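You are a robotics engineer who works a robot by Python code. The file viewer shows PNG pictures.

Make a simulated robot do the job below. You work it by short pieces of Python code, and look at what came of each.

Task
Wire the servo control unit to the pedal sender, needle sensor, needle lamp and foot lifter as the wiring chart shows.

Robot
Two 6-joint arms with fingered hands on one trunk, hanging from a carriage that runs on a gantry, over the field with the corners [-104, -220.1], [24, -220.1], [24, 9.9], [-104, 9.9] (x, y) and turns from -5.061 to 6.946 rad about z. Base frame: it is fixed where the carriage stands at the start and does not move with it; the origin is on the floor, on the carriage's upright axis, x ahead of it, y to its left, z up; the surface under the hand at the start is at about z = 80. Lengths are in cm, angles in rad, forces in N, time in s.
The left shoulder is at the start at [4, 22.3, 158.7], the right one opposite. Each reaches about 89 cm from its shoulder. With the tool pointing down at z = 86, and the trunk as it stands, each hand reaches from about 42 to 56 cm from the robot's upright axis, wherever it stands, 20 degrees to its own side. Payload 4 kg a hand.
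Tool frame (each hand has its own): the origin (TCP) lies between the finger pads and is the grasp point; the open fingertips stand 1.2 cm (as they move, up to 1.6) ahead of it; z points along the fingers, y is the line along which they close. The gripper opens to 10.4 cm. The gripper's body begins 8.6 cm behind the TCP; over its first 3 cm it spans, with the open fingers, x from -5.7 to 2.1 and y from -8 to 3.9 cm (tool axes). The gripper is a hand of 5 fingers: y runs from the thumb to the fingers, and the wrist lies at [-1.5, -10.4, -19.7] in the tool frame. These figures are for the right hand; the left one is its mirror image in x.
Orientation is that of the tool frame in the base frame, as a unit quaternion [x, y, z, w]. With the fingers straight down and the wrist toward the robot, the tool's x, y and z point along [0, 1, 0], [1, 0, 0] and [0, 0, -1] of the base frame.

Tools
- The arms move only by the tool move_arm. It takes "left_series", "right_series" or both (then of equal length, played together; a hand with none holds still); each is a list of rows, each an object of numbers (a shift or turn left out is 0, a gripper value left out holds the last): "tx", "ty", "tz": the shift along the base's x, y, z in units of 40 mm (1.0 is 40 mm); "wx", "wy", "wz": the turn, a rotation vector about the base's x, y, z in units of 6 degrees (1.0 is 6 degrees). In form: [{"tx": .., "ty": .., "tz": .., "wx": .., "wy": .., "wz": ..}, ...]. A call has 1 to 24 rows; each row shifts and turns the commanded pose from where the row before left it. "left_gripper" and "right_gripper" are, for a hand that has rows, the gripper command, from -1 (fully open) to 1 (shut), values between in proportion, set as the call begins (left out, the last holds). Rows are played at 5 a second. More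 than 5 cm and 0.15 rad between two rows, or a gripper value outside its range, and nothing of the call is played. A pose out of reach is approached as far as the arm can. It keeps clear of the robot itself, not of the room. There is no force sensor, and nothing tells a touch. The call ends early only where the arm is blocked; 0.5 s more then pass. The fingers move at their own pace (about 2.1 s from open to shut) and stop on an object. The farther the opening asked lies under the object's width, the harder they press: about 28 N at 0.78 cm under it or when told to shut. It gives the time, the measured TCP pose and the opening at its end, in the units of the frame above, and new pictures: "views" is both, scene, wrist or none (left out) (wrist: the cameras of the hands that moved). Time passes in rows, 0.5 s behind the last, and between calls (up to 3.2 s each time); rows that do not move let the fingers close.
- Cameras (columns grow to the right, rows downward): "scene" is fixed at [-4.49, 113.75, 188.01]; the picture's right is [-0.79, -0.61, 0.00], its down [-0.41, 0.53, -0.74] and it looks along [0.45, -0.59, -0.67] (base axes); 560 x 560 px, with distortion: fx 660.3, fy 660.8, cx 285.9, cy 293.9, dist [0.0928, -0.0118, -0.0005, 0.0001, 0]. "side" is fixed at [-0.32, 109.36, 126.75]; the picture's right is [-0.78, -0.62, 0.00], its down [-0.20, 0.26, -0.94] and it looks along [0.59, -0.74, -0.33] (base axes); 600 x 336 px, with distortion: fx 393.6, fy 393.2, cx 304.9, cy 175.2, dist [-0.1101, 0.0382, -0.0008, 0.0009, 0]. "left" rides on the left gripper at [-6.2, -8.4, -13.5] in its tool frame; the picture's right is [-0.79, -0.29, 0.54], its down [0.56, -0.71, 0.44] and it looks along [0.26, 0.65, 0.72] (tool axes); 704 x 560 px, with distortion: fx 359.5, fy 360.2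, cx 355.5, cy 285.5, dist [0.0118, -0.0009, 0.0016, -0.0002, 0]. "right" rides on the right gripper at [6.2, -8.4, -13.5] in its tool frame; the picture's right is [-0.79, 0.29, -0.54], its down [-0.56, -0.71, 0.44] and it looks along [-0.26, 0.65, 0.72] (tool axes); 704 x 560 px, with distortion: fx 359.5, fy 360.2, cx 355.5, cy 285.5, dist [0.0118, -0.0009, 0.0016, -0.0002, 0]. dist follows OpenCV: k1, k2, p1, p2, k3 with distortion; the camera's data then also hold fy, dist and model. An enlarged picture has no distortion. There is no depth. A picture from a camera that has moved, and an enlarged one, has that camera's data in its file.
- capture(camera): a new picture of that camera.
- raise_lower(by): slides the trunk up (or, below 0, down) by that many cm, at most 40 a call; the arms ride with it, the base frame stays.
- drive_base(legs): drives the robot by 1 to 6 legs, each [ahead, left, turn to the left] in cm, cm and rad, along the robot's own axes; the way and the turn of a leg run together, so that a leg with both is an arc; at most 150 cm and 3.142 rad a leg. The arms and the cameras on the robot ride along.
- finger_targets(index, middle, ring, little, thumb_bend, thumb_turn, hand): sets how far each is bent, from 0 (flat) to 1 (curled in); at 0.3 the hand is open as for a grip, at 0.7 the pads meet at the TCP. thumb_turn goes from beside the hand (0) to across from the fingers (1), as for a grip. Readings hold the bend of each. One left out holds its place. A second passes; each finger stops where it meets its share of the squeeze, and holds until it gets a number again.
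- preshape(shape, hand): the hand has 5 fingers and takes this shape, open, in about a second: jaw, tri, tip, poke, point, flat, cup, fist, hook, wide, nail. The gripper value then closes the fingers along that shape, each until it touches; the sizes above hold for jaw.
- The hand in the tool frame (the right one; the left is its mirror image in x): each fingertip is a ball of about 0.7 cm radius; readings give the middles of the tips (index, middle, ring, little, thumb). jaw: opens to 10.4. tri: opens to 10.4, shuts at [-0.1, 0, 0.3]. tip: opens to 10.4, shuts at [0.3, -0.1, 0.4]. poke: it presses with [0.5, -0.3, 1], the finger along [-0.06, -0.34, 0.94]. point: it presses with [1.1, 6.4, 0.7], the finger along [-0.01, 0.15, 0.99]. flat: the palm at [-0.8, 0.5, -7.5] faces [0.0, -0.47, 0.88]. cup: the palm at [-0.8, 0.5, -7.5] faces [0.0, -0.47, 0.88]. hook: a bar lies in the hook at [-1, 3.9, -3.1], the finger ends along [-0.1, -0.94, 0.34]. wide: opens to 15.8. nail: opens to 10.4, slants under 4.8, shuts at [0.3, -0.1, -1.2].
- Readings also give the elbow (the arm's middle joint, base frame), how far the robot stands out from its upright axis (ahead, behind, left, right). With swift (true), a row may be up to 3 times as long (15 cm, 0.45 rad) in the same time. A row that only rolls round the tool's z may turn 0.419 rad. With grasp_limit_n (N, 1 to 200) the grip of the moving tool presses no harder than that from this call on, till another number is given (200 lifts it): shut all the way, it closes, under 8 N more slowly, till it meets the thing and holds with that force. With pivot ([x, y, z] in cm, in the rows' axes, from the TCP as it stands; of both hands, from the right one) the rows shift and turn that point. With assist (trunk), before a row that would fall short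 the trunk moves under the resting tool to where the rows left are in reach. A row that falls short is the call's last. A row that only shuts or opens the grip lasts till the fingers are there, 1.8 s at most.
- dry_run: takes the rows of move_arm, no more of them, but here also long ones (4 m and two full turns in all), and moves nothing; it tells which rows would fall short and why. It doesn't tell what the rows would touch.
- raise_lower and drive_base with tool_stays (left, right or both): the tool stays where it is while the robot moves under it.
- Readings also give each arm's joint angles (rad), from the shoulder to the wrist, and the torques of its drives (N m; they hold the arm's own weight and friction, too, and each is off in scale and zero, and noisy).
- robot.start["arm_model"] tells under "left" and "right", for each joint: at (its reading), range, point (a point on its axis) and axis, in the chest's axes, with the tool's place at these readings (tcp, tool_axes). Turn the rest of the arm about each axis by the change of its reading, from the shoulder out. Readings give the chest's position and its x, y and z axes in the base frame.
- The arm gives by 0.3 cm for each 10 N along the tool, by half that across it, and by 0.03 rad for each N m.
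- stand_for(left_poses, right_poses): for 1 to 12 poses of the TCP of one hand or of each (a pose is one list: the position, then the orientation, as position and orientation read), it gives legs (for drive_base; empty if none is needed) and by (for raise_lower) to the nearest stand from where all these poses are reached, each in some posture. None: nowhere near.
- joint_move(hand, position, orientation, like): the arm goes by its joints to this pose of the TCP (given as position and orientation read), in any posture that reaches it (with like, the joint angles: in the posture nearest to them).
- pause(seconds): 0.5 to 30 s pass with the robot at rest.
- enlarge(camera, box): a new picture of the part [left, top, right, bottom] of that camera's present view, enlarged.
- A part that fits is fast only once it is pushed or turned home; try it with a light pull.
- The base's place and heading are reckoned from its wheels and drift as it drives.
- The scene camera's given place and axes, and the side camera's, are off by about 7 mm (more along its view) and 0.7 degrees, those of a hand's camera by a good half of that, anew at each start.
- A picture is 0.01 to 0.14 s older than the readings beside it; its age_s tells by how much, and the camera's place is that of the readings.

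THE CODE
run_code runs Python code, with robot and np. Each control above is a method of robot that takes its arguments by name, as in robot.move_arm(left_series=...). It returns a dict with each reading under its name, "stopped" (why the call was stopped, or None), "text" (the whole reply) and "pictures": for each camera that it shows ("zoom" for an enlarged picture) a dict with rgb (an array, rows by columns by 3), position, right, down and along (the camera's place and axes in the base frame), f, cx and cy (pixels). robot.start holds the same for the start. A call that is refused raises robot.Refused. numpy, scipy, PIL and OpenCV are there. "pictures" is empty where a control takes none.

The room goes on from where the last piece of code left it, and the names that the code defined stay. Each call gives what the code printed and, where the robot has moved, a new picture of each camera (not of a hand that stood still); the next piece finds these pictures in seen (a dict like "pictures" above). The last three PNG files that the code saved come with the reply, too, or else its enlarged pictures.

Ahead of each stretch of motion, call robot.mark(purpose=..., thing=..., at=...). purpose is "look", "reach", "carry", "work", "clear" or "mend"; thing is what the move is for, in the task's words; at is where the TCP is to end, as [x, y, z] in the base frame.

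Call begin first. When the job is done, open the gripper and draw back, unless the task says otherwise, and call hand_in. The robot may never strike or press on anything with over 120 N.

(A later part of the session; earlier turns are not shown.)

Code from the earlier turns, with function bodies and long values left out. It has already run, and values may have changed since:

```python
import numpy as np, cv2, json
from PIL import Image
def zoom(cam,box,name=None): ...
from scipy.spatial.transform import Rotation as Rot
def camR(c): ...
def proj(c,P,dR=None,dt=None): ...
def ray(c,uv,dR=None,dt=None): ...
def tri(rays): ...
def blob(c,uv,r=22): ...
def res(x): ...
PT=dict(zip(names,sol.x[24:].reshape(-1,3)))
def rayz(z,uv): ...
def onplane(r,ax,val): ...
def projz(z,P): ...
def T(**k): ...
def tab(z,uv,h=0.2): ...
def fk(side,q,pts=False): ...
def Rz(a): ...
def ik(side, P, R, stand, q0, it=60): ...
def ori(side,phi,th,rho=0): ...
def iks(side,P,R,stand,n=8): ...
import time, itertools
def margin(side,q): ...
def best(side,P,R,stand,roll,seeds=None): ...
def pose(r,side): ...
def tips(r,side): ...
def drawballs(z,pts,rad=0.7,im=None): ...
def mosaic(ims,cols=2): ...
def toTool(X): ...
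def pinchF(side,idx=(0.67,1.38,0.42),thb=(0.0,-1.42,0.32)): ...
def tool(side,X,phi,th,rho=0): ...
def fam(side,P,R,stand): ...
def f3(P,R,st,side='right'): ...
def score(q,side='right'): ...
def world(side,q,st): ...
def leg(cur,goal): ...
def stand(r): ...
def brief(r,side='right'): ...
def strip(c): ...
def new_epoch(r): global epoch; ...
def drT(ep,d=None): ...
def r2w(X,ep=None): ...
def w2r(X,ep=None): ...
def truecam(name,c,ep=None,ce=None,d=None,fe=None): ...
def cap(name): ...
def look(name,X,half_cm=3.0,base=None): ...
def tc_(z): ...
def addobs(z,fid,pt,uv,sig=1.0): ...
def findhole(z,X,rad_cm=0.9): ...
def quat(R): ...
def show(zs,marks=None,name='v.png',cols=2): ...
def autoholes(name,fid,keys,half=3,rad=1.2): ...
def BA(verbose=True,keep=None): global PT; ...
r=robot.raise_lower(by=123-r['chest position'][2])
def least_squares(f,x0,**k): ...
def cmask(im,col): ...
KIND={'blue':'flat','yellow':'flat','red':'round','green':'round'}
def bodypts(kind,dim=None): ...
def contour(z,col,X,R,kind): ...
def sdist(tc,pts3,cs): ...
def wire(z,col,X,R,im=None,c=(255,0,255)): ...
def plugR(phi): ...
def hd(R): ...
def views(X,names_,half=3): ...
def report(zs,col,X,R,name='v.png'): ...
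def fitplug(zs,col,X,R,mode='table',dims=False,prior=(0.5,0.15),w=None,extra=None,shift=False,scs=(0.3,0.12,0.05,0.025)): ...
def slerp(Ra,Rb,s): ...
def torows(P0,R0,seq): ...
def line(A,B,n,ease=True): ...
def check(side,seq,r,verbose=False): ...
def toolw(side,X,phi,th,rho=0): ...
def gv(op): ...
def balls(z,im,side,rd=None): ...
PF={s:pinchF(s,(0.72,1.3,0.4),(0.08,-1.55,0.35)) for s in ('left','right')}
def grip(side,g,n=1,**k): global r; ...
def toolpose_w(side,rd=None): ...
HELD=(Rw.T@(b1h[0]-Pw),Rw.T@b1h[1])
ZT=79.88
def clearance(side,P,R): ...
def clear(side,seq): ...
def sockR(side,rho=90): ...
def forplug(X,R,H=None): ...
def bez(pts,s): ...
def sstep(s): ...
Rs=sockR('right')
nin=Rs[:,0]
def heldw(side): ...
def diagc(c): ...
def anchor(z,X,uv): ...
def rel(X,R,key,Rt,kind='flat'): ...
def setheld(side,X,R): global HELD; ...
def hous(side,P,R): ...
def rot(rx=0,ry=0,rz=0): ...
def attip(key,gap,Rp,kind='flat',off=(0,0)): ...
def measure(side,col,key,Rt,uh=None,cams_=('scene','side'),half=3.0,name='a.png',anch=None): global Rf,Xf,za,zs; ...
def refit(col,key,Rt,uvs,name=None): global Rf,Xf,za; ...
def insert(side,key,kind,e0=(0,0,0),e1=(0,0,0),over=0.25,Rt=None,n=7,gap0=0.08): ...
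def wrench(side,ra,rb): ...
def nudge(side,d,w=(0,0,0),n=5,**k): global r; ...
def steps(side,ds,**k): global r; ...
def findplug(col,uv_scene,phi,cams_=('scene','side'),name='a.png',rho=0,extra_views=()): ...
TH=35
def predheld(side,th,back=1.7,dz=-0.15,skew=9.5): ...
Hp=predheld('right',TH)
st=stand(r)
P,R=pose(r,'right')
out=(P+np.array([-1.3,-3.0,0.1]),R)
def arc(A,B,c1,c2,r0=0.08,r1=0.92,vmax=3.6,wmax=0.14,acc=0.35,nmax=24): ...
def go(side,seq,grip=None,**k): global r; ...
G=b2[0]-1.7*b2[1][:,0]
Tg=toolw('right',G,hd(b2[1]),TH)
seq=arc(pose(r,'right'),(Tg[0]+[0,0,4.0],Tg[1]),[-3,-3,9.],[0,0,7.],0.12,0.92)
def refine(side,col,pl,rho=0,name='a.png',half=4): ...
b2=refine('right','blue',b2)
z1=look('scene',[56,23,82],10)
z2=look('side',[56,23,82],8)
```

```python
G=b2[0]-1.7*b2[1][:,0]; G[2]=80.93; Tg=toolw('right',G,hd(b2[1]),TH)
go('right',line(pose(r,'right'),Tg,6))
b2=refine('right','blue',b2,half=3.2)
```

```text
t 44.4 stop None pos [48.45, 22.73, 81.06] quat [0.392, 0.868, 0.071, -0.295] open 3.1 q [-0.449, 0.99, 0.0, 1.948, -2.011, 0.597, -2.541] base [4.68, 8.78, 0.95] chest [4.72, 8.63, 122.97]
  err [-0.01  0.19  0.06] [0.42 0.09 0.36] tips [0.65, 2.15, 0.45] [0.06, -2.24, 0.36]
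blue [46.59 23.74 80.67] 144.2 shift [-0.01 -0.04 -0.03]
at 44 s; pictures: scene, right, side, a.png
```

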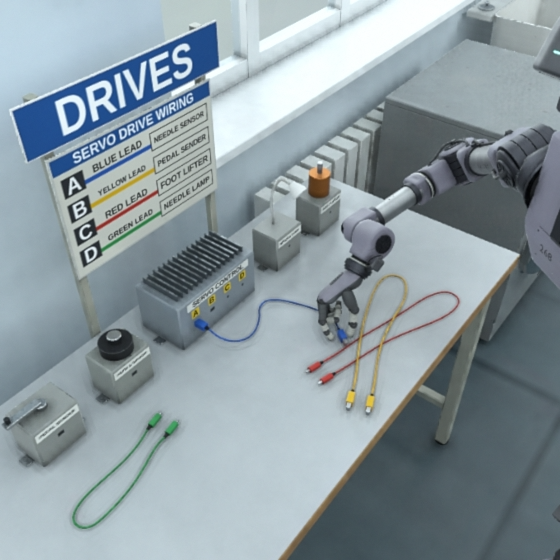

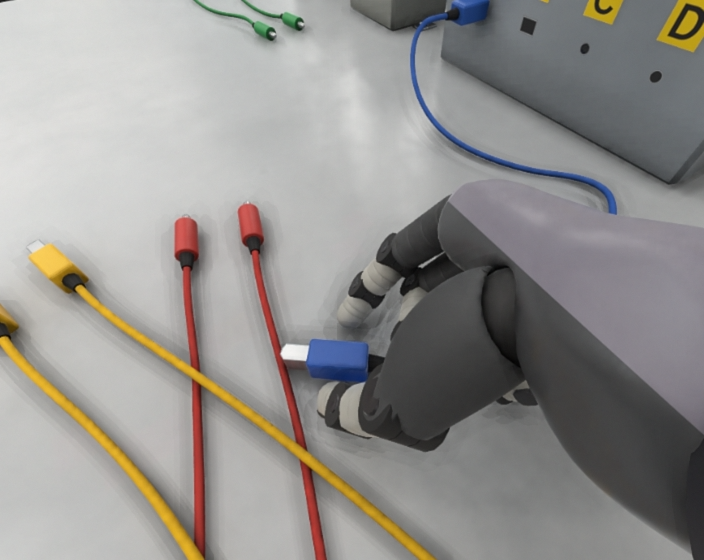

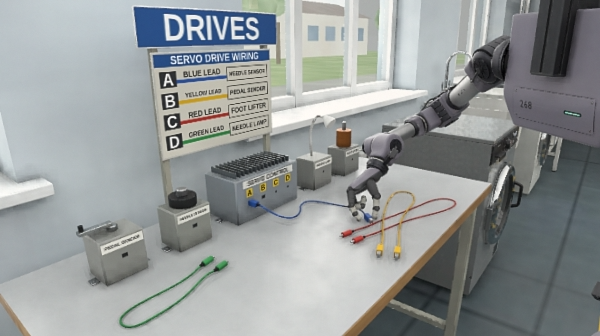

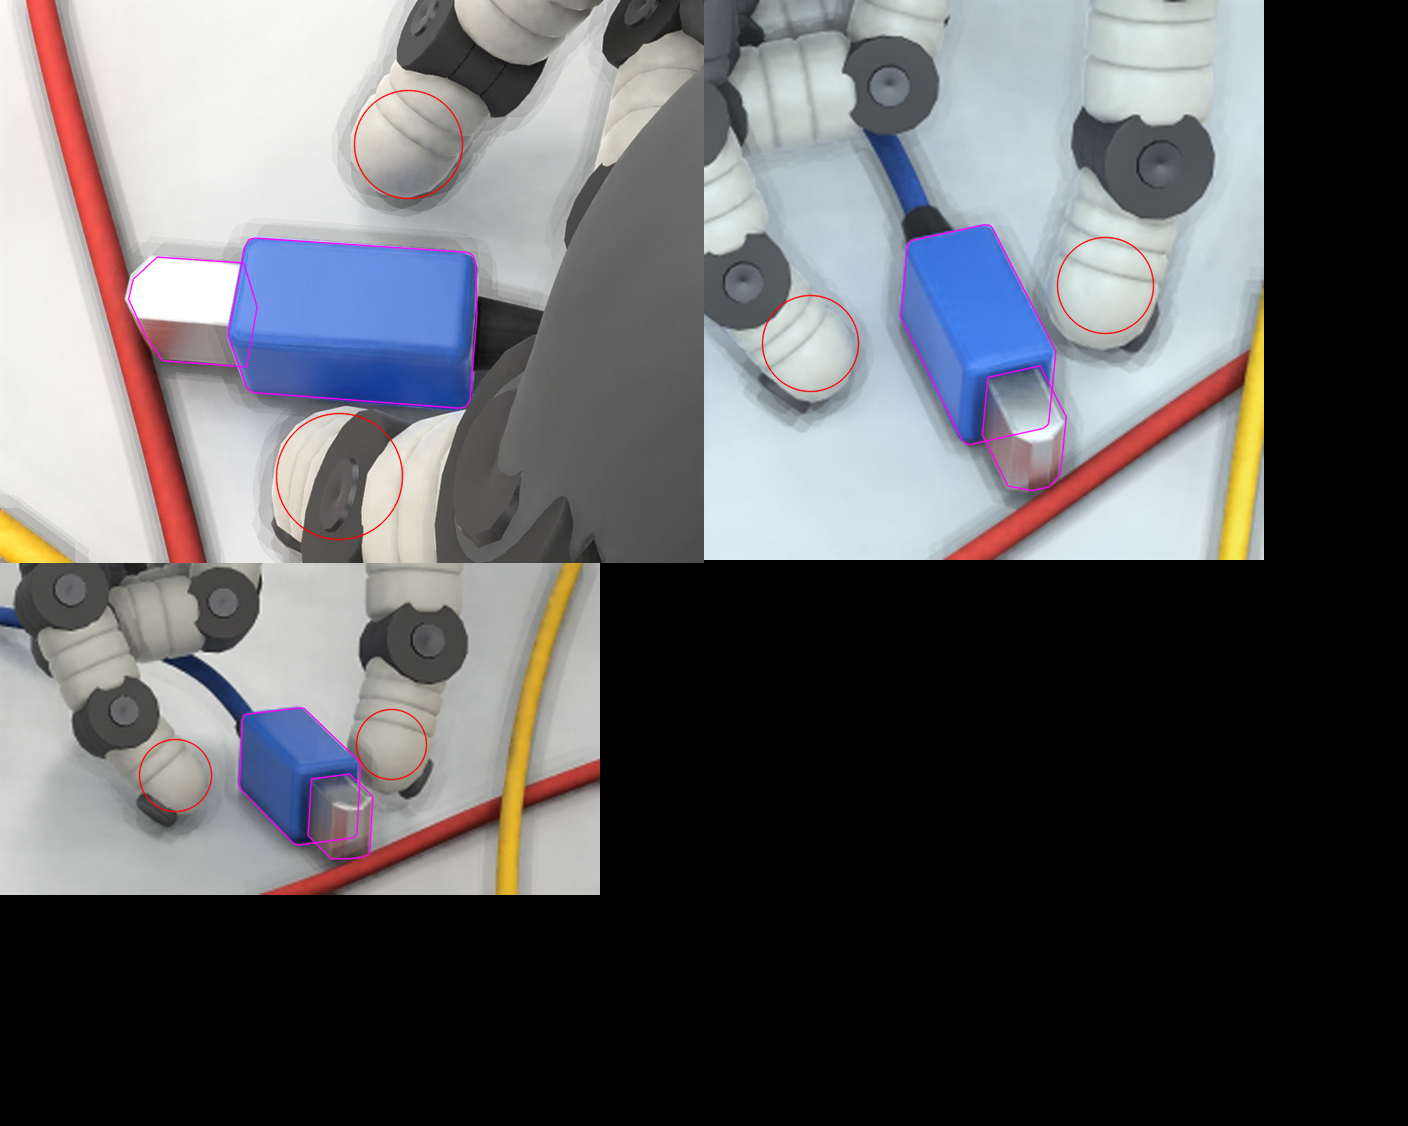

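```python
grip('right',1.0)
b2=refine('right','blue',b2,half=3.2)
setheld('right',*b2); print(HELD,Hp)
def skewed(side,H,deg=9.0):
    o=PF[side][0]; d=rot(0,0,-deg if side=='right' else deg); return o+d@(H[0]-o)-0.15*H[1][:,0],d@H[1]
HELD=skewed('right',HELD)
pre=attip('sensor',1.3,Rs)
seq=arc(pose(r,'right'),pre,[0,0,13.],[-9,-2,5.],0.08,0.92); print(len(seq)); check('right',seq,r); clear('right',seq)
print(robot.dry_run(right_series=torows(*pose(r,'right'),seq[1::2]+[(pre[0]+[3.6,0,0.45],pre[1])]))['text'])
```

```text
t 45.1 stop None pos [48.52, 22.58, 81.01] quat [0.392, 0.868, 0.071, -0.295] open 1.95 q [-0.45, 0.991, 0.0, 1.948, -2.009, 0.597, -2.539] base [4.67, 8.77, 0.95] chest [4.71, 8.6, 122.96]
  tips [0.67, 1.59, 0.39] [0.13, -1.87, 0.38] [0.63, 0.93, 0.95, 0.96, 0.63, 1.0]
blue [46.64 23.73 80.68] 144.2 shift [ 0.05 -0.01  0.01]
(array([ 1.56, -0.47,  1.55]), array([[ 0.79, -0.22,  0.57],
       [-0.19, -0.98, -0.11],
       [ 0.58, -0.02, -0.82]])) (array([ 1.49, -0.59,  1.39]), array([[ 0.75, -0.38,  0.54],
       [-0.32, -0.93, -0.2 ],
       [ 0.57, -0.02, -0.82]]))
24
check: margin 0.22 max dq 0.16 lowest elbow/wrist 91.7 end q [ 0.72  0.12  0.    0.72 -2.5   0.6  -0.23]
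table 1.19 part 6 row 23 | boxes 2.91 part 1 row 23 | end [1.19 6.   2.91 1.  ]
every row is in reach
right fingertips at the last pose, as now bent (base frame): [[72.1, 61.1, 84.0], [68.5, 57.4, 86.6], [66.9, 57.6, 87.4], [65.4, 57.8, 88.3], [72.7, 60.7, 87.5]]
at 45 s; pictures: scene, right, side, a.png
```

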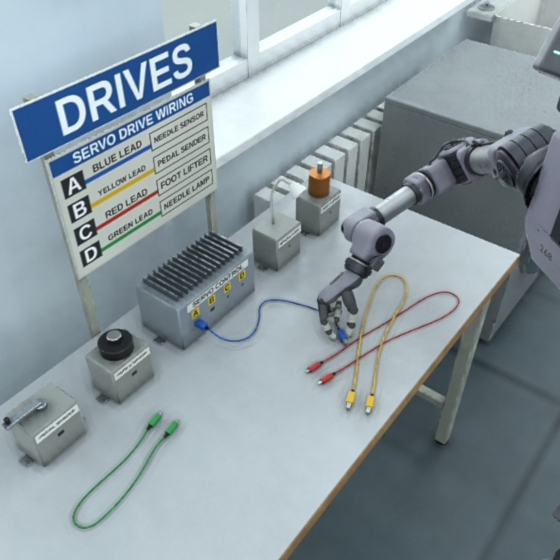

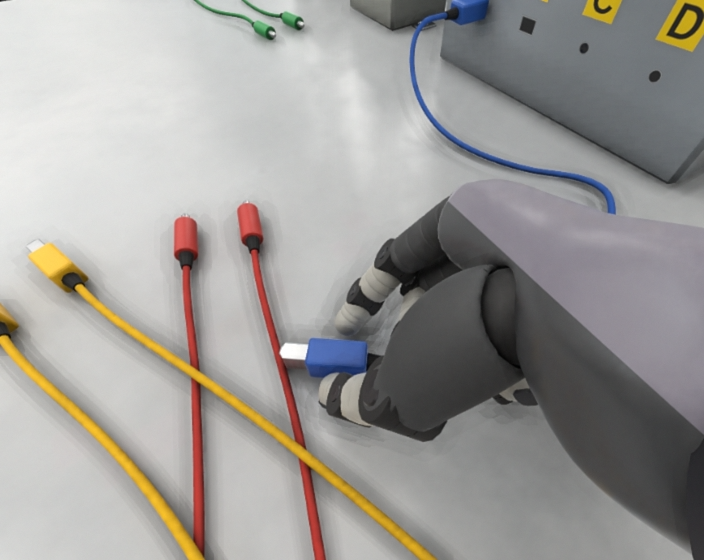

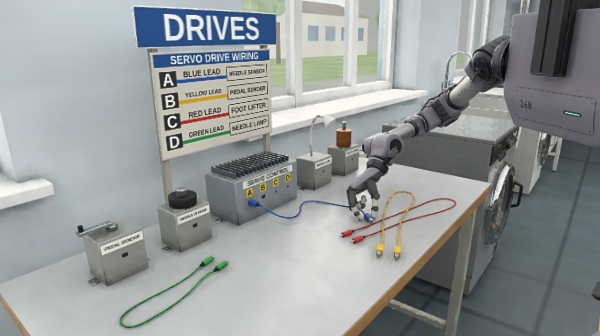

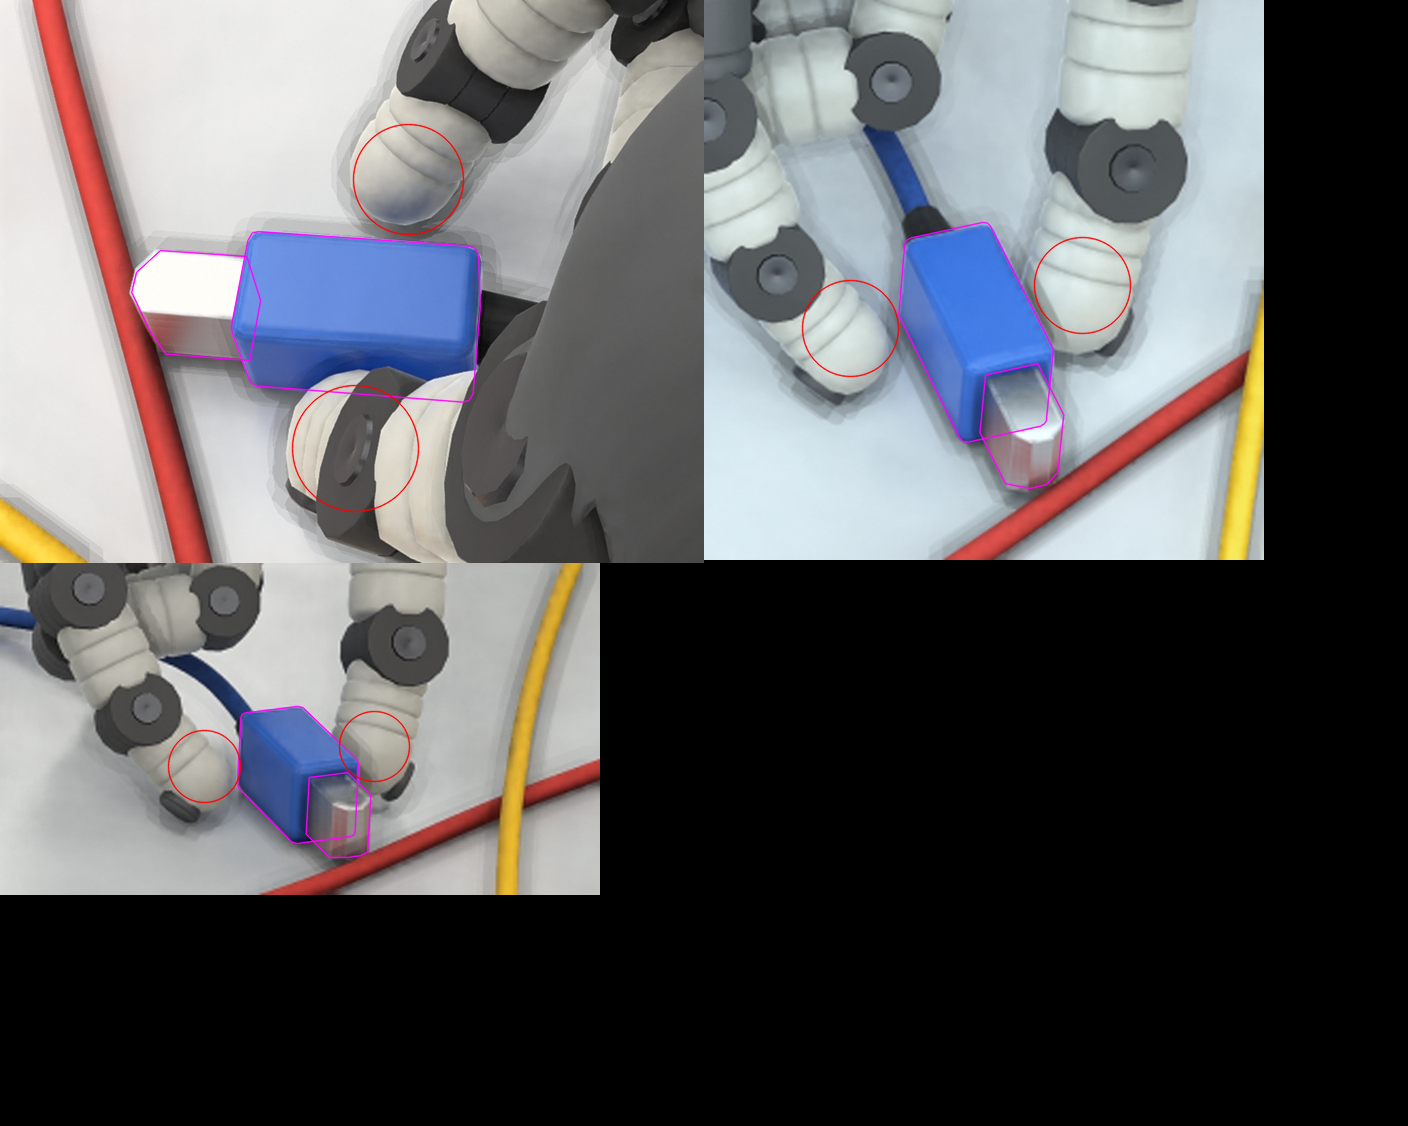

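```python
grip('right',1.0,n=3)
zs=views(G,['right','scene','side'],3.2)
b2=fitplug(zs,'blue',*b2,mode='free',w=[1,.8,.6]); print(b2[0],hd(b2[1]),b2[1][2])
Image.fromarray(mosaic([balls(z,wire(z,'blue',*b2),'right') for z in zs],2)).save('a.png')
```

```text
t 46.2 stop None pos [48.36, 22.77, 81.07] quat [0.392, 0.868, 0.071, -0.297] open 0.81 q [-0.449, 0.993, 0.0, 1.951, -2.009, 0.6, -2.534] base [4.67, 8.78, 0.95] chest [4.7, 8.73, 122.84]
  tips [0.55, 0.85, 0.3] [-0.19, -1.24, 0.19] [0.7, 0.96, 0.98, 0.99, 0.65, 1.0]
[46.54 23.67 80.8 ] 155.32549281619063 [-0.04 -0.11  0.99]
at 46 s; pictures: scene, right, side, a.png
```

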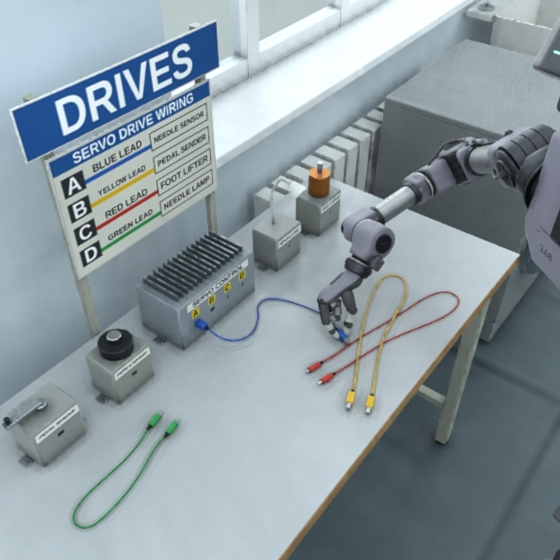

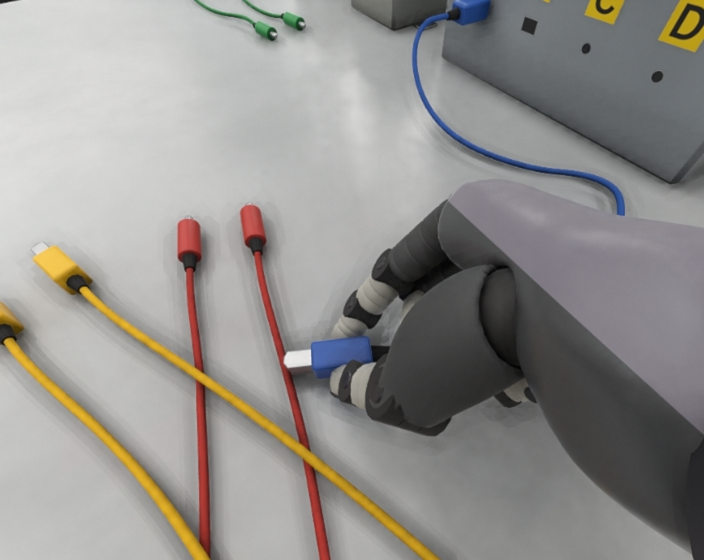

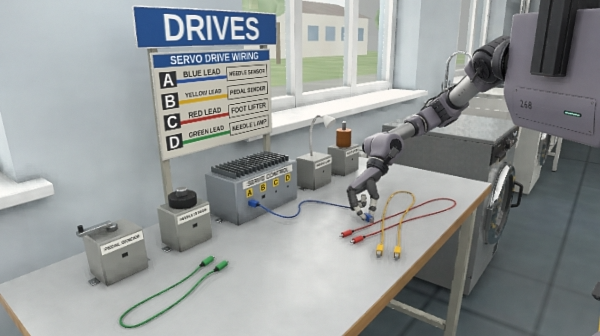

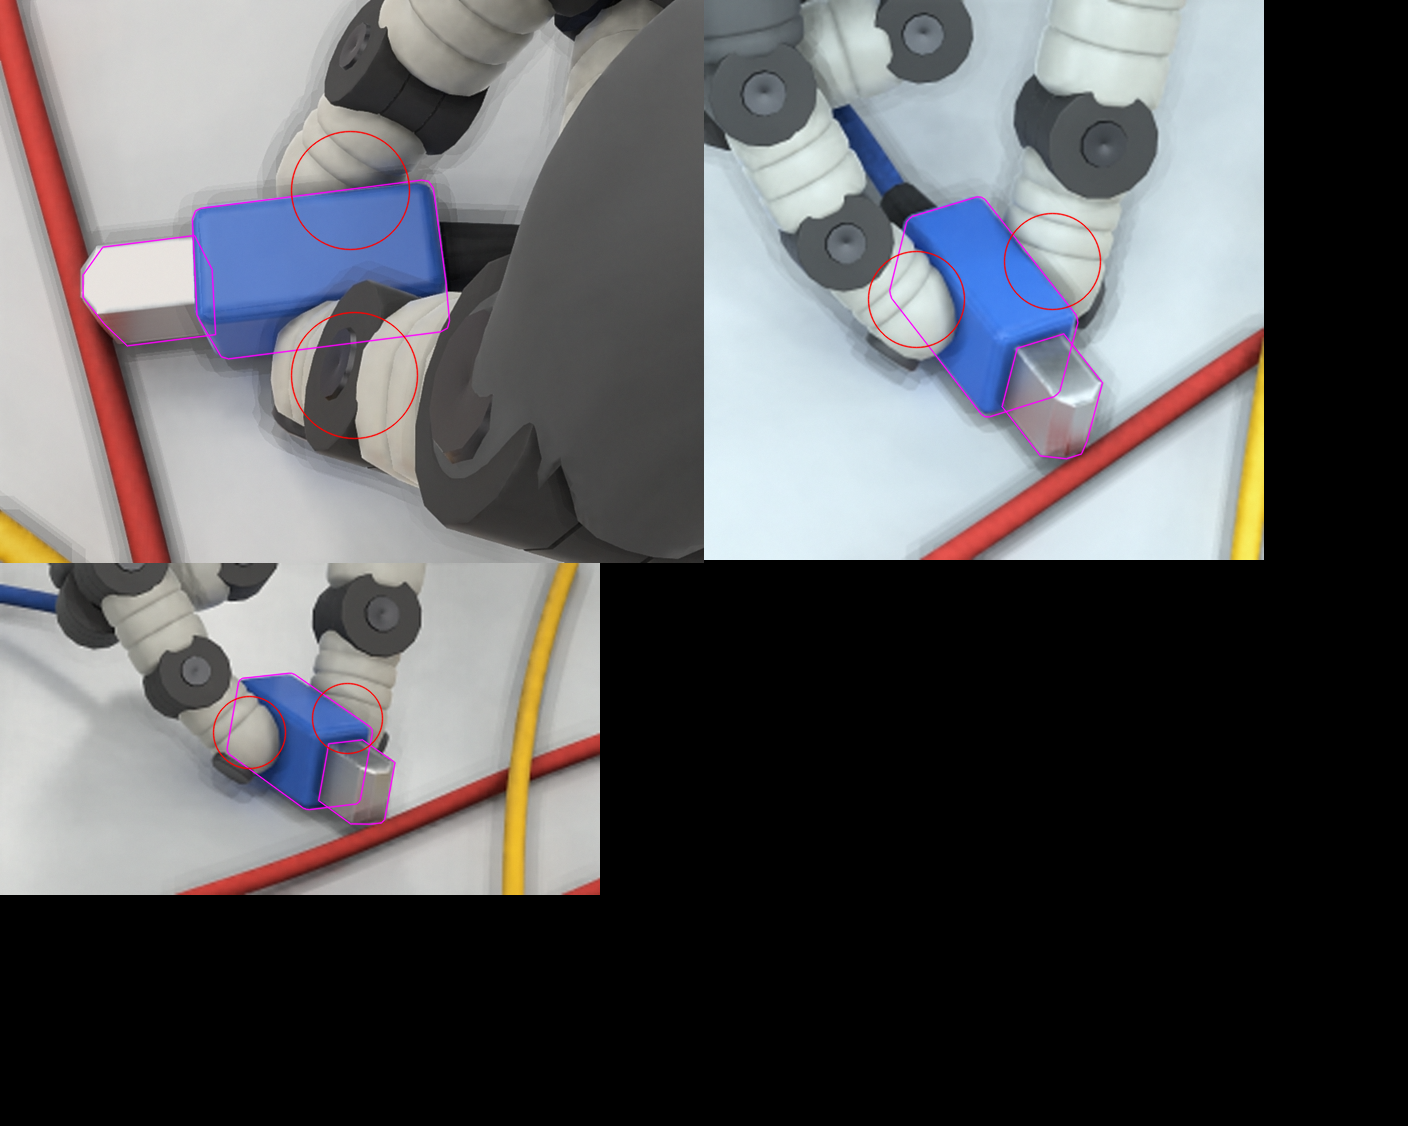

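```python
setheld('right',*b2); print(HELD)
pre=attip('sensor',1.3,Rs)
seq=arc(pose(r,'right'),pre,[0,0,13.],[-9,-2,5.],0.08,0.92); m=check('right',seq,r); clear('right',seq)
fin=forplug(PT['sensor'],Rs); print(hous('right',*fin),clearance('right',*fin),f3(*fin,stand(r)))
t=robot.dry_run(right_series=torows(*pose(r,'right'),seq[1::2]+[(pre[0]+[3.6,0,0.45],pre[1])]))['text']; print(t)
if m>0.1 and t.startswith('every') and clearance('right',*pre)[0]>0.5:
    robot.mark(purpose='carry',thing='blue lead plug to the needle sensor',at=[float(a) for a in fin[0]])
    go('right',seq)
    measure('right','blue','sensor',Rs,half=3.3,anch=('scene','side'))
```

```text
(array([ 1.4 , -0.61,  1.39]), array([[ 0.71, -0.43,  0.55],
       [-0.37, -0.9 , -0.23],
       [ 0.6 , -0.04, -0.8 ]]))
check: margin 0.25 max dq 0.16 lowest elbow/wrist 91.7 end q [ 0.73  0.12  0.    0.72 -2.48  0.62 -0.17]
table 1.39 part 1 row 0 | boxes 2.8 part 1 row 23 | end [1.52 6.   2.8  1.  ]
(np.float64(1.46), array([71.59, 45.08, 91.82])) (np.float64(1.5173054380827893), 6, np.float64(0.1996576404364333), 1) [ 0.81  0.14  0.    0.55 -2.36  0.57 -0.31]
every row is in reach
right fingertips at the last pose, as now bent (base frame): [[72.3, 60.9, 84.8], [68.3, 57.0, 86.7], [66.8, 57.2, 87.8], [65.5, 57.5, 88.8], [72.4, 60.8, 87.0]]
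t 51.5 stop None pos [68.26, 60.88, 85.47] quat [-0.621, 0.369, -0.064, 0.689] open 0.46 q [0.733, 0.12, 0.0, 0.712, -2.461, 0.62, -0.19] base [4.67, 8.78, 0.95] chest [4.7, 8.69, 122.83]
  err [-0.06 -0.03 -0.  ] [-0.01  0.04  0.36] tips [0.37, -1.87, -0.72] [-0.45, 1.11, -0.61]
scene anchor shift px [1.44 1.1 ]
side anchor shift px [1.08 1.01]
tip rel socket [-1.36 -0.   -0.  ] front [-2.66 -0.01 -0.  ] rot err deg (roll,pitch,yaw) [-0.01  0.04  0.36]
moved in hand [0. 0. 0.] [0. 0. 0.]
at 52 s; pictures: scene, right, side, a.png
```

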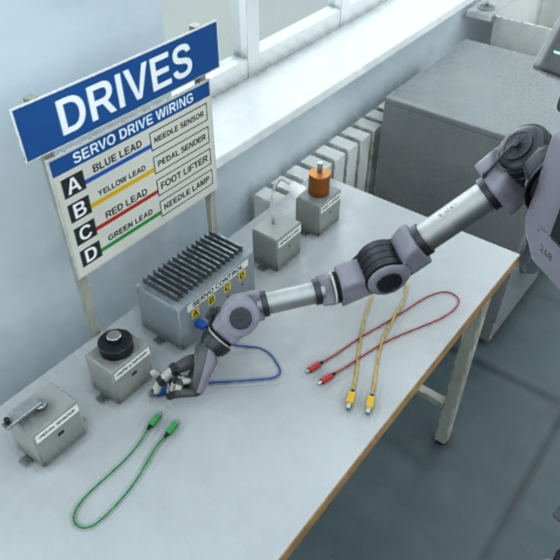

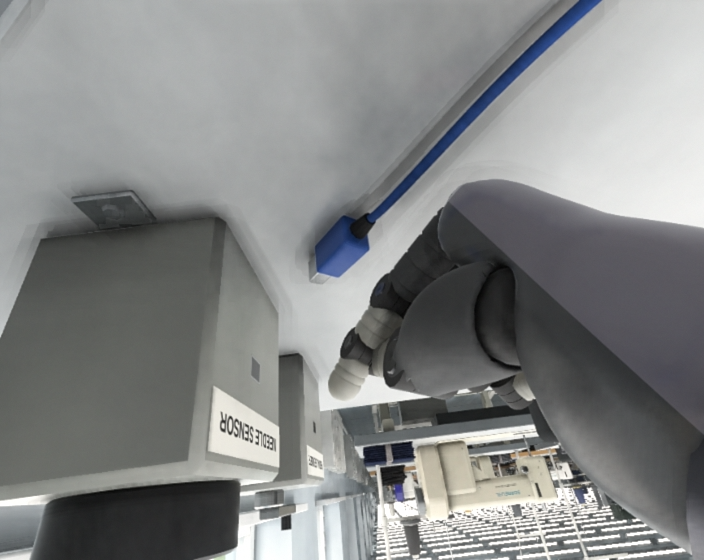

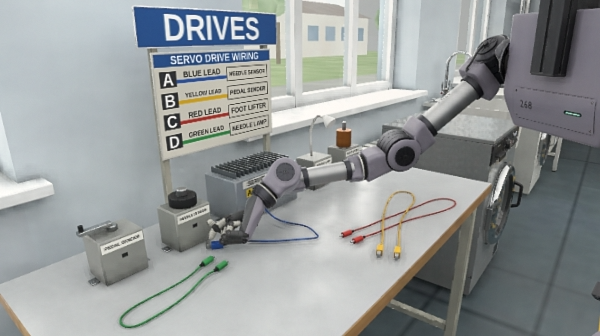

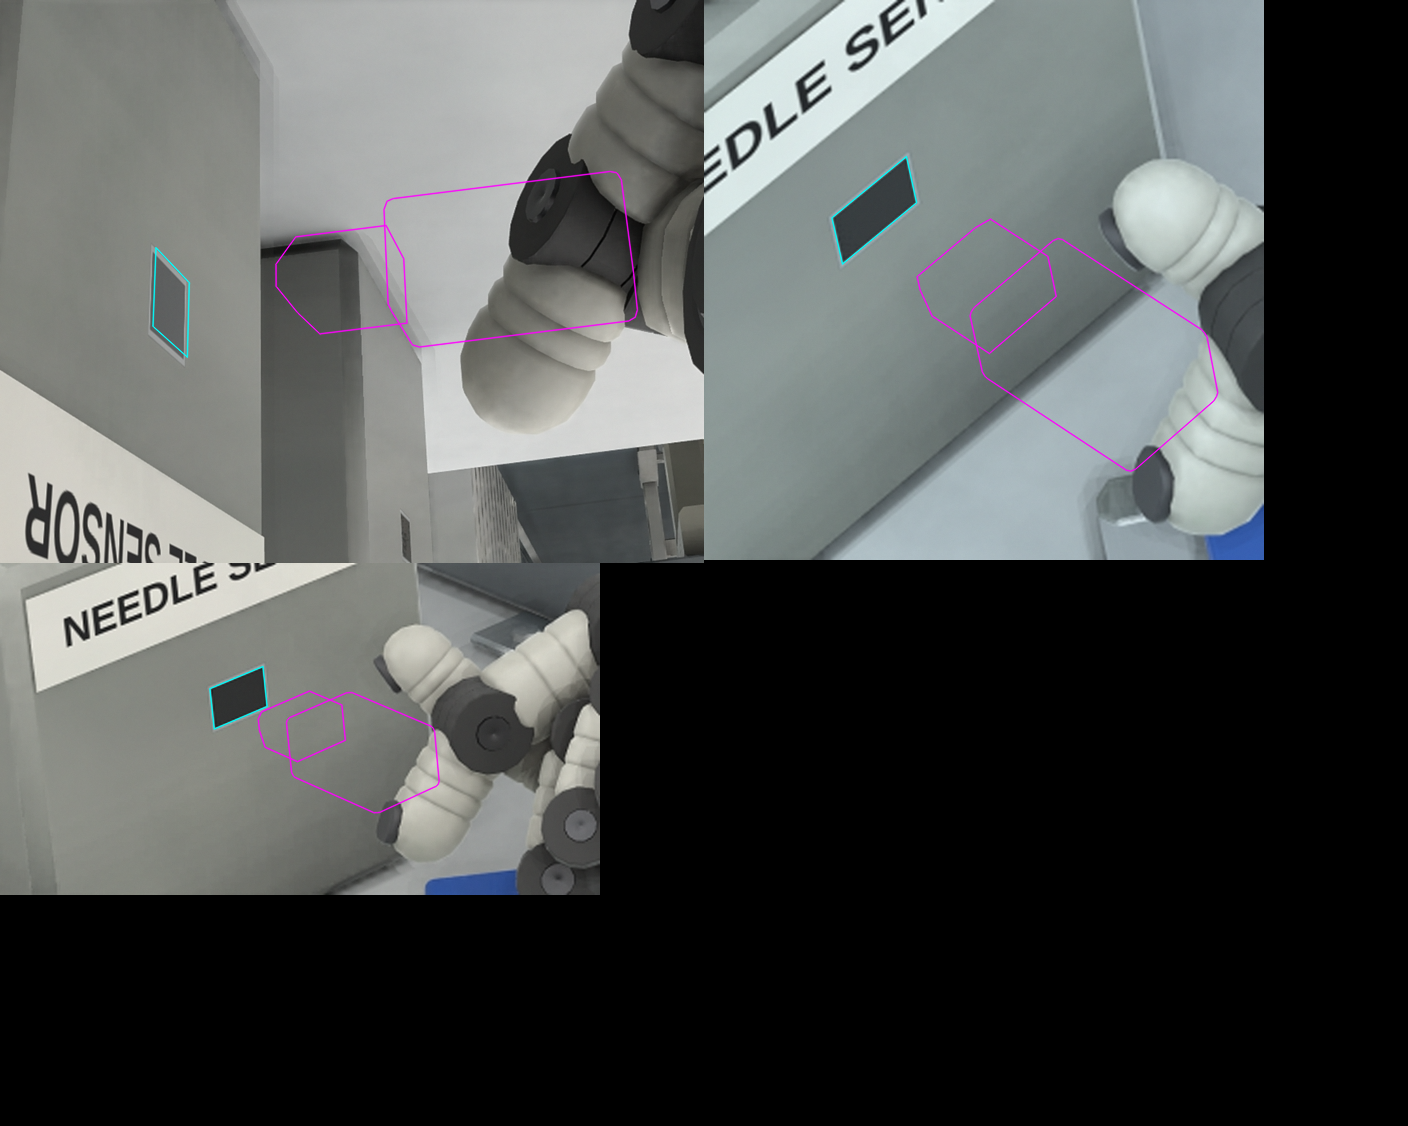

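```python
print(r['right_bend'],r['right_fingertips'])
c=cap('right'); X0=onplane(ray(truecam('right',c),(341,247)),2,ZT+0.8); print(X0)
zs=views(X0,['right','scene','side'],3.5)
res_=[]
for rho in (0,90):
    h=0.82 if rho==0 else 0.675; R0=plugR(55)@rot(rho,0,0); X1=X0+R0[:,0]*1.37
    for i in range(2): X1,R0=fitplug(zs,'blue',X1,R0,extra=lambda X,R:np.array([(X[2]-ZT-h)/0.05]),prior=(1,0.4))
    print(rho,X1,hd(R0)); res_.append((X1,R0))
Image.fromarray(mosaic([wire(z,'blue',*res_[1],im=wire(z,'blue',*res_[0]),c=(0,255,255)) for z in zs],2)).save('a.png')
```

```text
[0.78, 0.99, 1.0, 1.0, 0.85, 1.0] [[0.37, -1.87, -0.72], [-1.03, -0.25, -5.68], [-2.62, -0.6, -6.25], [-4.19, -0.96, -6.91], [-0.45, 1.11, -0.61]]
[68.27 58.65 80.68]
0 [69.12 59.77 80.69] 52.54873224659911
90 [69.  59.8 80.6] 52.85562024225019
at 52 s; pictures: a.png
```

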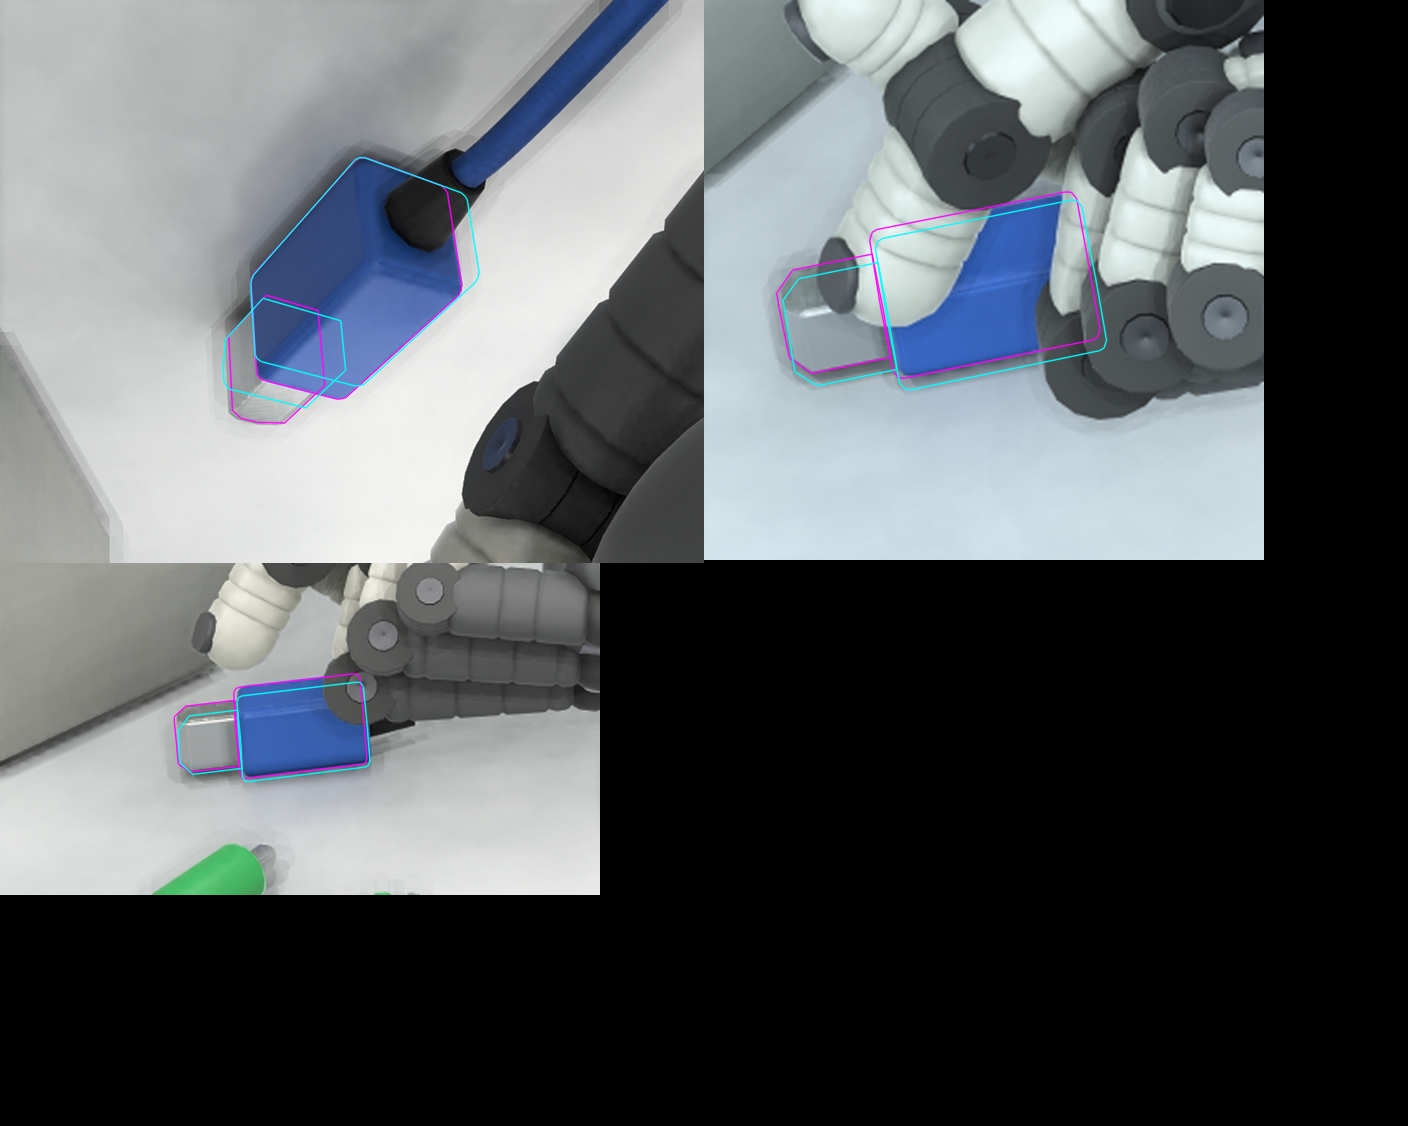

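```python
b2=res_[0]
robot.mark(purpose='mend',thing='blue plug that slipped: grip it anew with the thumb facing the index',at=[68.1,58.4,81.0])
def fingers(side,**k):
    global r
    r=robot.finger_targets(hand=side,**k); print('t',r['t'],r['stopped'],'open',r[side+'_opening'],'bend',r[side+'_bend'],'tips',r[side+'_fingertips'][0],r[side+'_fingertips'][4])
fingers('right',index=0.585,thumb_bend=0.585,thumb_turn=0.92,middle=1.0,ring=1.0,little=1.0)
print(r['right_fingertips'])
```

```text
t 52.8 None open 0.03 bend [0.77, 1.0, 1.0, 1.0, 0.69, 1.0] tips [0.53, -1.12, -0.71] [-0.33, 0.05, -0.5]
[[0.53, -1.12, -0.71], [-0.96, -0.7, -5.82], [-2.59, -0.95, -6.36], [-4.2, -1.06, -6.68], [-0.33, 0.05, -0.5]]
at 53 s; pictures: scene, right, side
```

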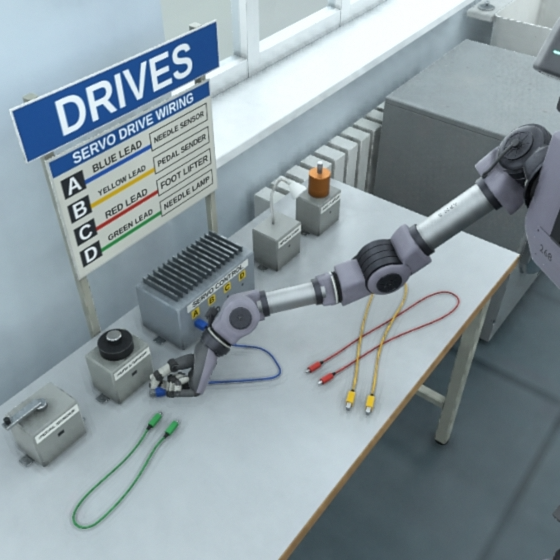

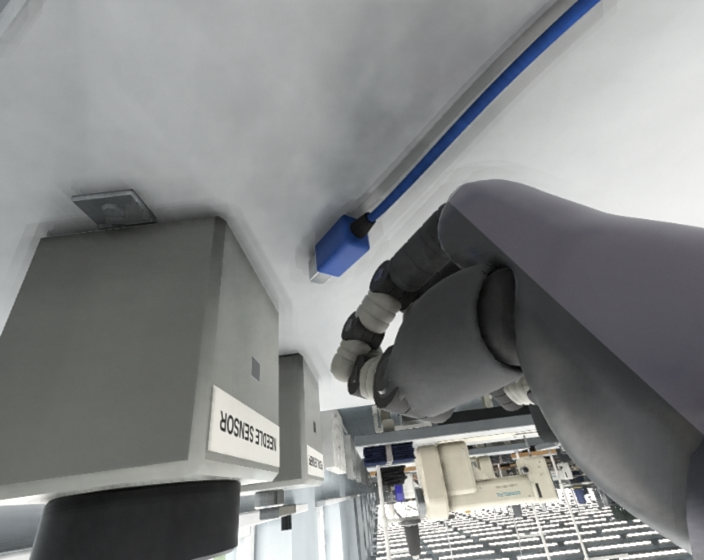

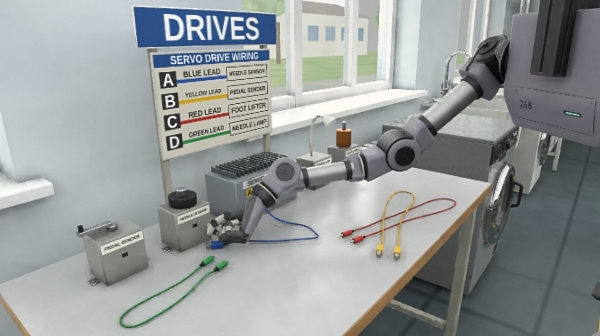

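```python
PF={s:pinchF(s,(0.62,1.2,0.4),(0.62,-1.5,0.4)) for s in ('left','right')}
TH=30
G=b2[0]-1.55*b2[1][:,0]; G[2]=80.9; Tg=toolw('right',G,hd(b2[1]),TH)
seq=arc(pose(r,'right'),(Tg[0]+[0,0,4.0],Tg[1]),[-1.5,-1,2.5],[0,0,3.],0.0,0.95); print(len(seq)); m=check('right',seq+[Tg],r); clear('right',seq); clear('right',[Tg])
print(robot.dry_run(right_series=torows(*pose(r,'right'),seq+[Tg]))['text'])
```

```text
17
check: margin -30.13 max dq 0.14 lowest elbow/wrist 97.8 end q [ 0.82 -0.02  0.    1.14 -2.86  1.48 -1.45]
table 2.42 part 2 row 0 | boxes 2.44 part 7 row 16 | end [3.77 1.   2.44 7.  ]
table -0.23 part 1 row 0 | boxes 2.44 part 7 row 0 | end [-0.23  1.    2.44  7.  ]
right hand would fall short: row 6, 7, 8, 9, 10, 11, 12, 13, 14, 15, 16 (row 6: joint 4 at its end (1 is at the shoulder); short by 0.2 cm and 0.14 rad; the last pose is in reach with the trunk moved by -5.0 cm; with assist the robot looks for a place from which the rows are in reach)
right fingertips at the last pose, as now bent (base frame): [[67.2, 58.5, 81.7], [65.2, 55.2, 85.4], [63.9, 54.1, 85.0], [62.9, 52.9, 84.5], [67.8, 57.3, 81.1]]
at 53 s; pictures: scene, side
```

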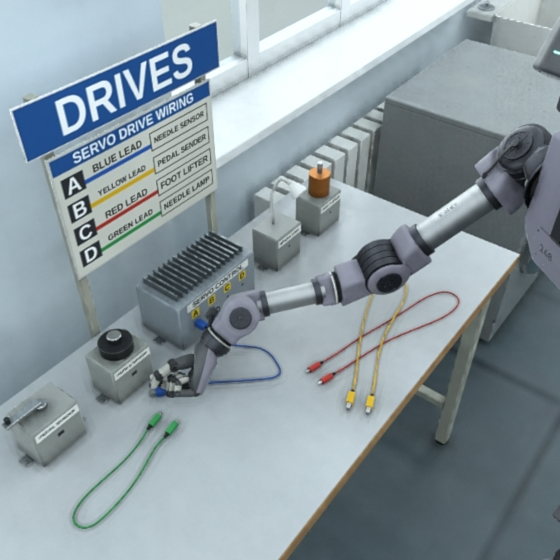

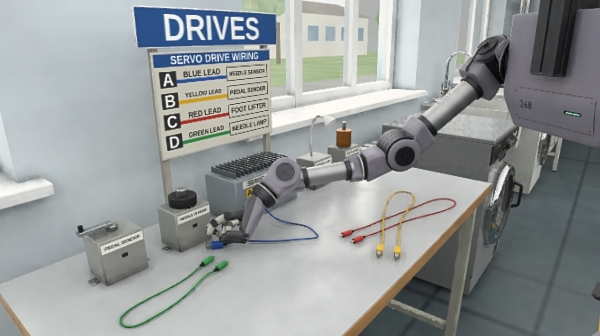

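```python
print([q.round(2).tolist() for q in iks('right',*Tg,stand(r),n=20)])
t0=time.time(); out_=[]
Tin=tool('right',PT['sensor']-nin*1.5,0,30,90); Tin0=tool('right',PT['sensor']-nin*5,0,30,90)
for st in itertools.product([-4,4,12,20],[9.5],[1.0,1.25,1.5,1.75,2.0],[106,114,122,132]):
    q=f3(*Tg,st)
    if q is not None: out_.append((round(score(q),2),st,q.round(2).tolist(),round(score(f3(*Tin,st)),2)))
for o in sorted(out_,reverse=True)[:12]: print(o)
print(time.time()-t0)
```

```text
[]
(np.float64(0.35), (20, 9.5, 2.0, 122), [-0.52, 1.4, 0.0, 1.75, -2.43, 1.66, 0.01], -1)
(np.float64(0.29), (-4, 9.5, 2.0, 132), [-0.37, 1.15, 0.0, 0.81, -2.57, 0.98, -0.58], -1)
(np.float64(0.27), (4, 9.5, 1.75, 114), [-0.09, 1.33, 0.0, 1.51, -2.59, 1.63, -0.6], -1)
(np.float64(0.26), (-4, 9.5, 1.75, 114), [-0.89, 1.93, 0.0, 1.17, -1.88, 0.96, -0.4], -1)
(np.float64(0.25), (4, 9.5, 2.0, 132), [-0.47, 1.18, 0.0, 1.15, -2.61, 1.2, -0.34], -1)
(np.float64(0.15), (12, 9.5, 2.0, 132), [-0.43, 1.11, 0.0, 1.38, -2.71, 1.43, -0.24], -1)
(np.float64(0.12), (12, 9.5, 1.75, 114), [0.01, 1.17, 0.0, 1.71, -2.75, 1.89, -0.59], -1)
(np.float64(0.07), (-4, 9.5, 1.75, 122), [0.02, 1.14, 0.0, 1.12, -2.79, 1.34, -0.8], np.float64(-0.01))
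(np.float64(0.04), (12, 9.5, 1.75, 106), [0.07, 1.35, 0.0, 1.77, -2.56, 1.97, -0.57], -1)
(np.float64(0.03), (4, 9.5, 1.75, 122), [-0.03, 1.11, 0.0, 1.39, -2.83, 1.56, -0.67], -1)
(np.float64(0.0), (20, 9.5, 2.0, 132), [-0.32, 0.98, 0.0, 1.55, -2.86, 1.66, -0.23], -1)
3.049323081970215
at 53 s; pictures: none, as the robot has not moved
```

```python
def f3(P,R,st,side='right'):
    s4=-2.4 if side=='right' else 2.4; bestq=None
    for q0 in ([0,.4,0,1.5,s4,.7,-1],[-.4,1.2,0,1.3,s4,.9,0.5],[.3,.5,0,1.0,s4,.7,0.5]):
        q0=np.array(q0,float); 
        if side=='left': q0[6]*=-1
        q,e=ik(side,P,R,st,q0,22)
        if e<0.1 and q[5]>0 and (q[4]<-1 if side=='right' else q[4]>1): return q
    return None
t0=time.time(); out_=[]
Tup=(Tg[0]+[0,0,5],Tg[1])
for st in itertools.product([-8,-4,0,4,8],[9.3],[1.6,1.7,1.8,1.9],[112,117,123,128]):
    q=f3(*Tg,st)
    if q is not None:
        sc=[score(q)]+[score(f3(*T_,st)) for T_ in (Tup,Tin,Tin0)]; out_.append((round(min(sc),2),st,np.round(sc,2).tolist()))
for o in sorted(out_,reverse=True)[:10]: print(o)
print(time.time()-t0)
st=sorted(out_,reverse=True)[0][1]; print([f3(*T_,st).round(2) for T_ in (Tg,Tup,Tin,Tin0) if f3(*T_,st) is not None])
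```

```text
(-1, (8, 9.3, 1.9, 128), [0.15, 0.02, -1.0, -1.0])
(-1, (8, 9.3, 1.9, 123), [0.02, -1.0, -1.0, -1.0])
(-1, (8, 9.3, 1.8, 123), [0.07, 0.24, -1.0, -1.0])
(-1, (8, 9.3, 1.8, 117), [0.28, 0.44, -1.0, -1.0])
(-1, (8, 9.3, 1.8, 112), [0.44, -1.0, -1.0, -1.0])
(-1, (8, 9.3, 1.7, 112), [0.06, 0.08, -1.0, -1.0])
(-1, (4, 9.3, 1.9, 128), [0.19, 0.43, -1.0, -1.0])
(-1, (4, 9.3, 1.9, 123), [0.43, -1.0, -1.0, -1.0])
(-1, (4, 9.3, 1.8, 123), [0.12, 0.3, -1.0, -1.0])
(-1, (4, 9.3, 1.8, 117), [0.24, -1.0, -1.0, -1.0])
9.109067440032959
[array([-0.31,  1.15,  0.  ,  1.38, -2.72,  1.45, -0.39]), array([-1.14,  1.97,  0.  ,  1.4 , -1.96,  0.96,  0.11])]
at 53 s; pictures: none, as the robot has not moved
```

```python
def follow(side,items,q):
    out=[]
    for (P,R),st in items:
        q,e=ik(side,P,R,st,q); out.append((margin(side,q) if e<0.2 else -1,q.copy()))
    return out
def lerpst(a,b,n): return [tuple(np.array(a)+(np.array(b)-np.array(a))*s) for s in np.arange(1,n+1)/n]
cur=pose(r,'right'); st0=stand(r); q0=np.array(r['right_joint angles']); res_=[]
for st1 in [(-2,9.3,1.85,st0[3]),(2,9.3,1.85,st0[3]),(-4,9.3,1.9,st0[3]),(0,9.3,1.9,st0[3]),(-4,9.3,1.82,st0[3])]:
  for s in (0.0,0.15,0.3):
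    for off in ([-3,0,4],[-4,3,5],[-1,2,5]):
        M=(cur[0]+off,slerp(cur[1],Tg[1],s))
        it=[(x,st0) for x in line(cur,M,3)]+[(M,x) for x in lerpst(st0,st1,8)]+[(x,st1) for x in line(M,(Tg[0]+[0,0,3.5],Tg[1]),8)]+[(Tg,st1)]
        o=follow('right',it,q0); ms=[a for a,b in o]; res_.append((round(min(ms),2),st1,s,off,int(np.argmin(ms)),round(min(b[5] for a,b in o),2),round(min(b[3] for a,b in o),2)))
for o in sorted(res_,reverse=True)[:8]: print(o)
```

```text
(-1, (2, 9.3, 1.85, 122.83), 0.3, [-1, 2, 5], 2, np.float64(0.24), np.float64(0.74))
(-1, (2, 9.3, 1.85, 122.83), 0.3, [-3, 0, 4], 2, np.float64(0.78), np.float64(0.82))
(-1, (2, 9.3, 1.85, 122.83), 0.3, [-4, 3, 5], 2, np.float64(0.73), np.float64(0.79))
(-1, (2, 9.3, 1.85, 122.83), 0.15, [-1, 2, 5], 9, np.float64(0.24), np.float64(0.76))
(-1, (2, 9.3, 1.85, 122.83), 0.15, [-3, 0, 4], 9, np.float64(0.39), np.float64(0.82))
(-1, (2, 9.3, 1.85, 122.83), 0.15, [-4, 3, 5], 9, np.float64(0.18), np.float64(0.79))
(-1, (2, 9.3, 1.85, 122.83), 0.0, [-1, 2, 5], 9, np.float64(0.29), np.float64(0.76))
(-1, (2, 9.3, 1.85, 122.83), 0.0, [-3, 0, 4], 9, np.float64(0.34), np.float64(0.82))
at 53 s; pictures: none, as the robot has not moved
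```

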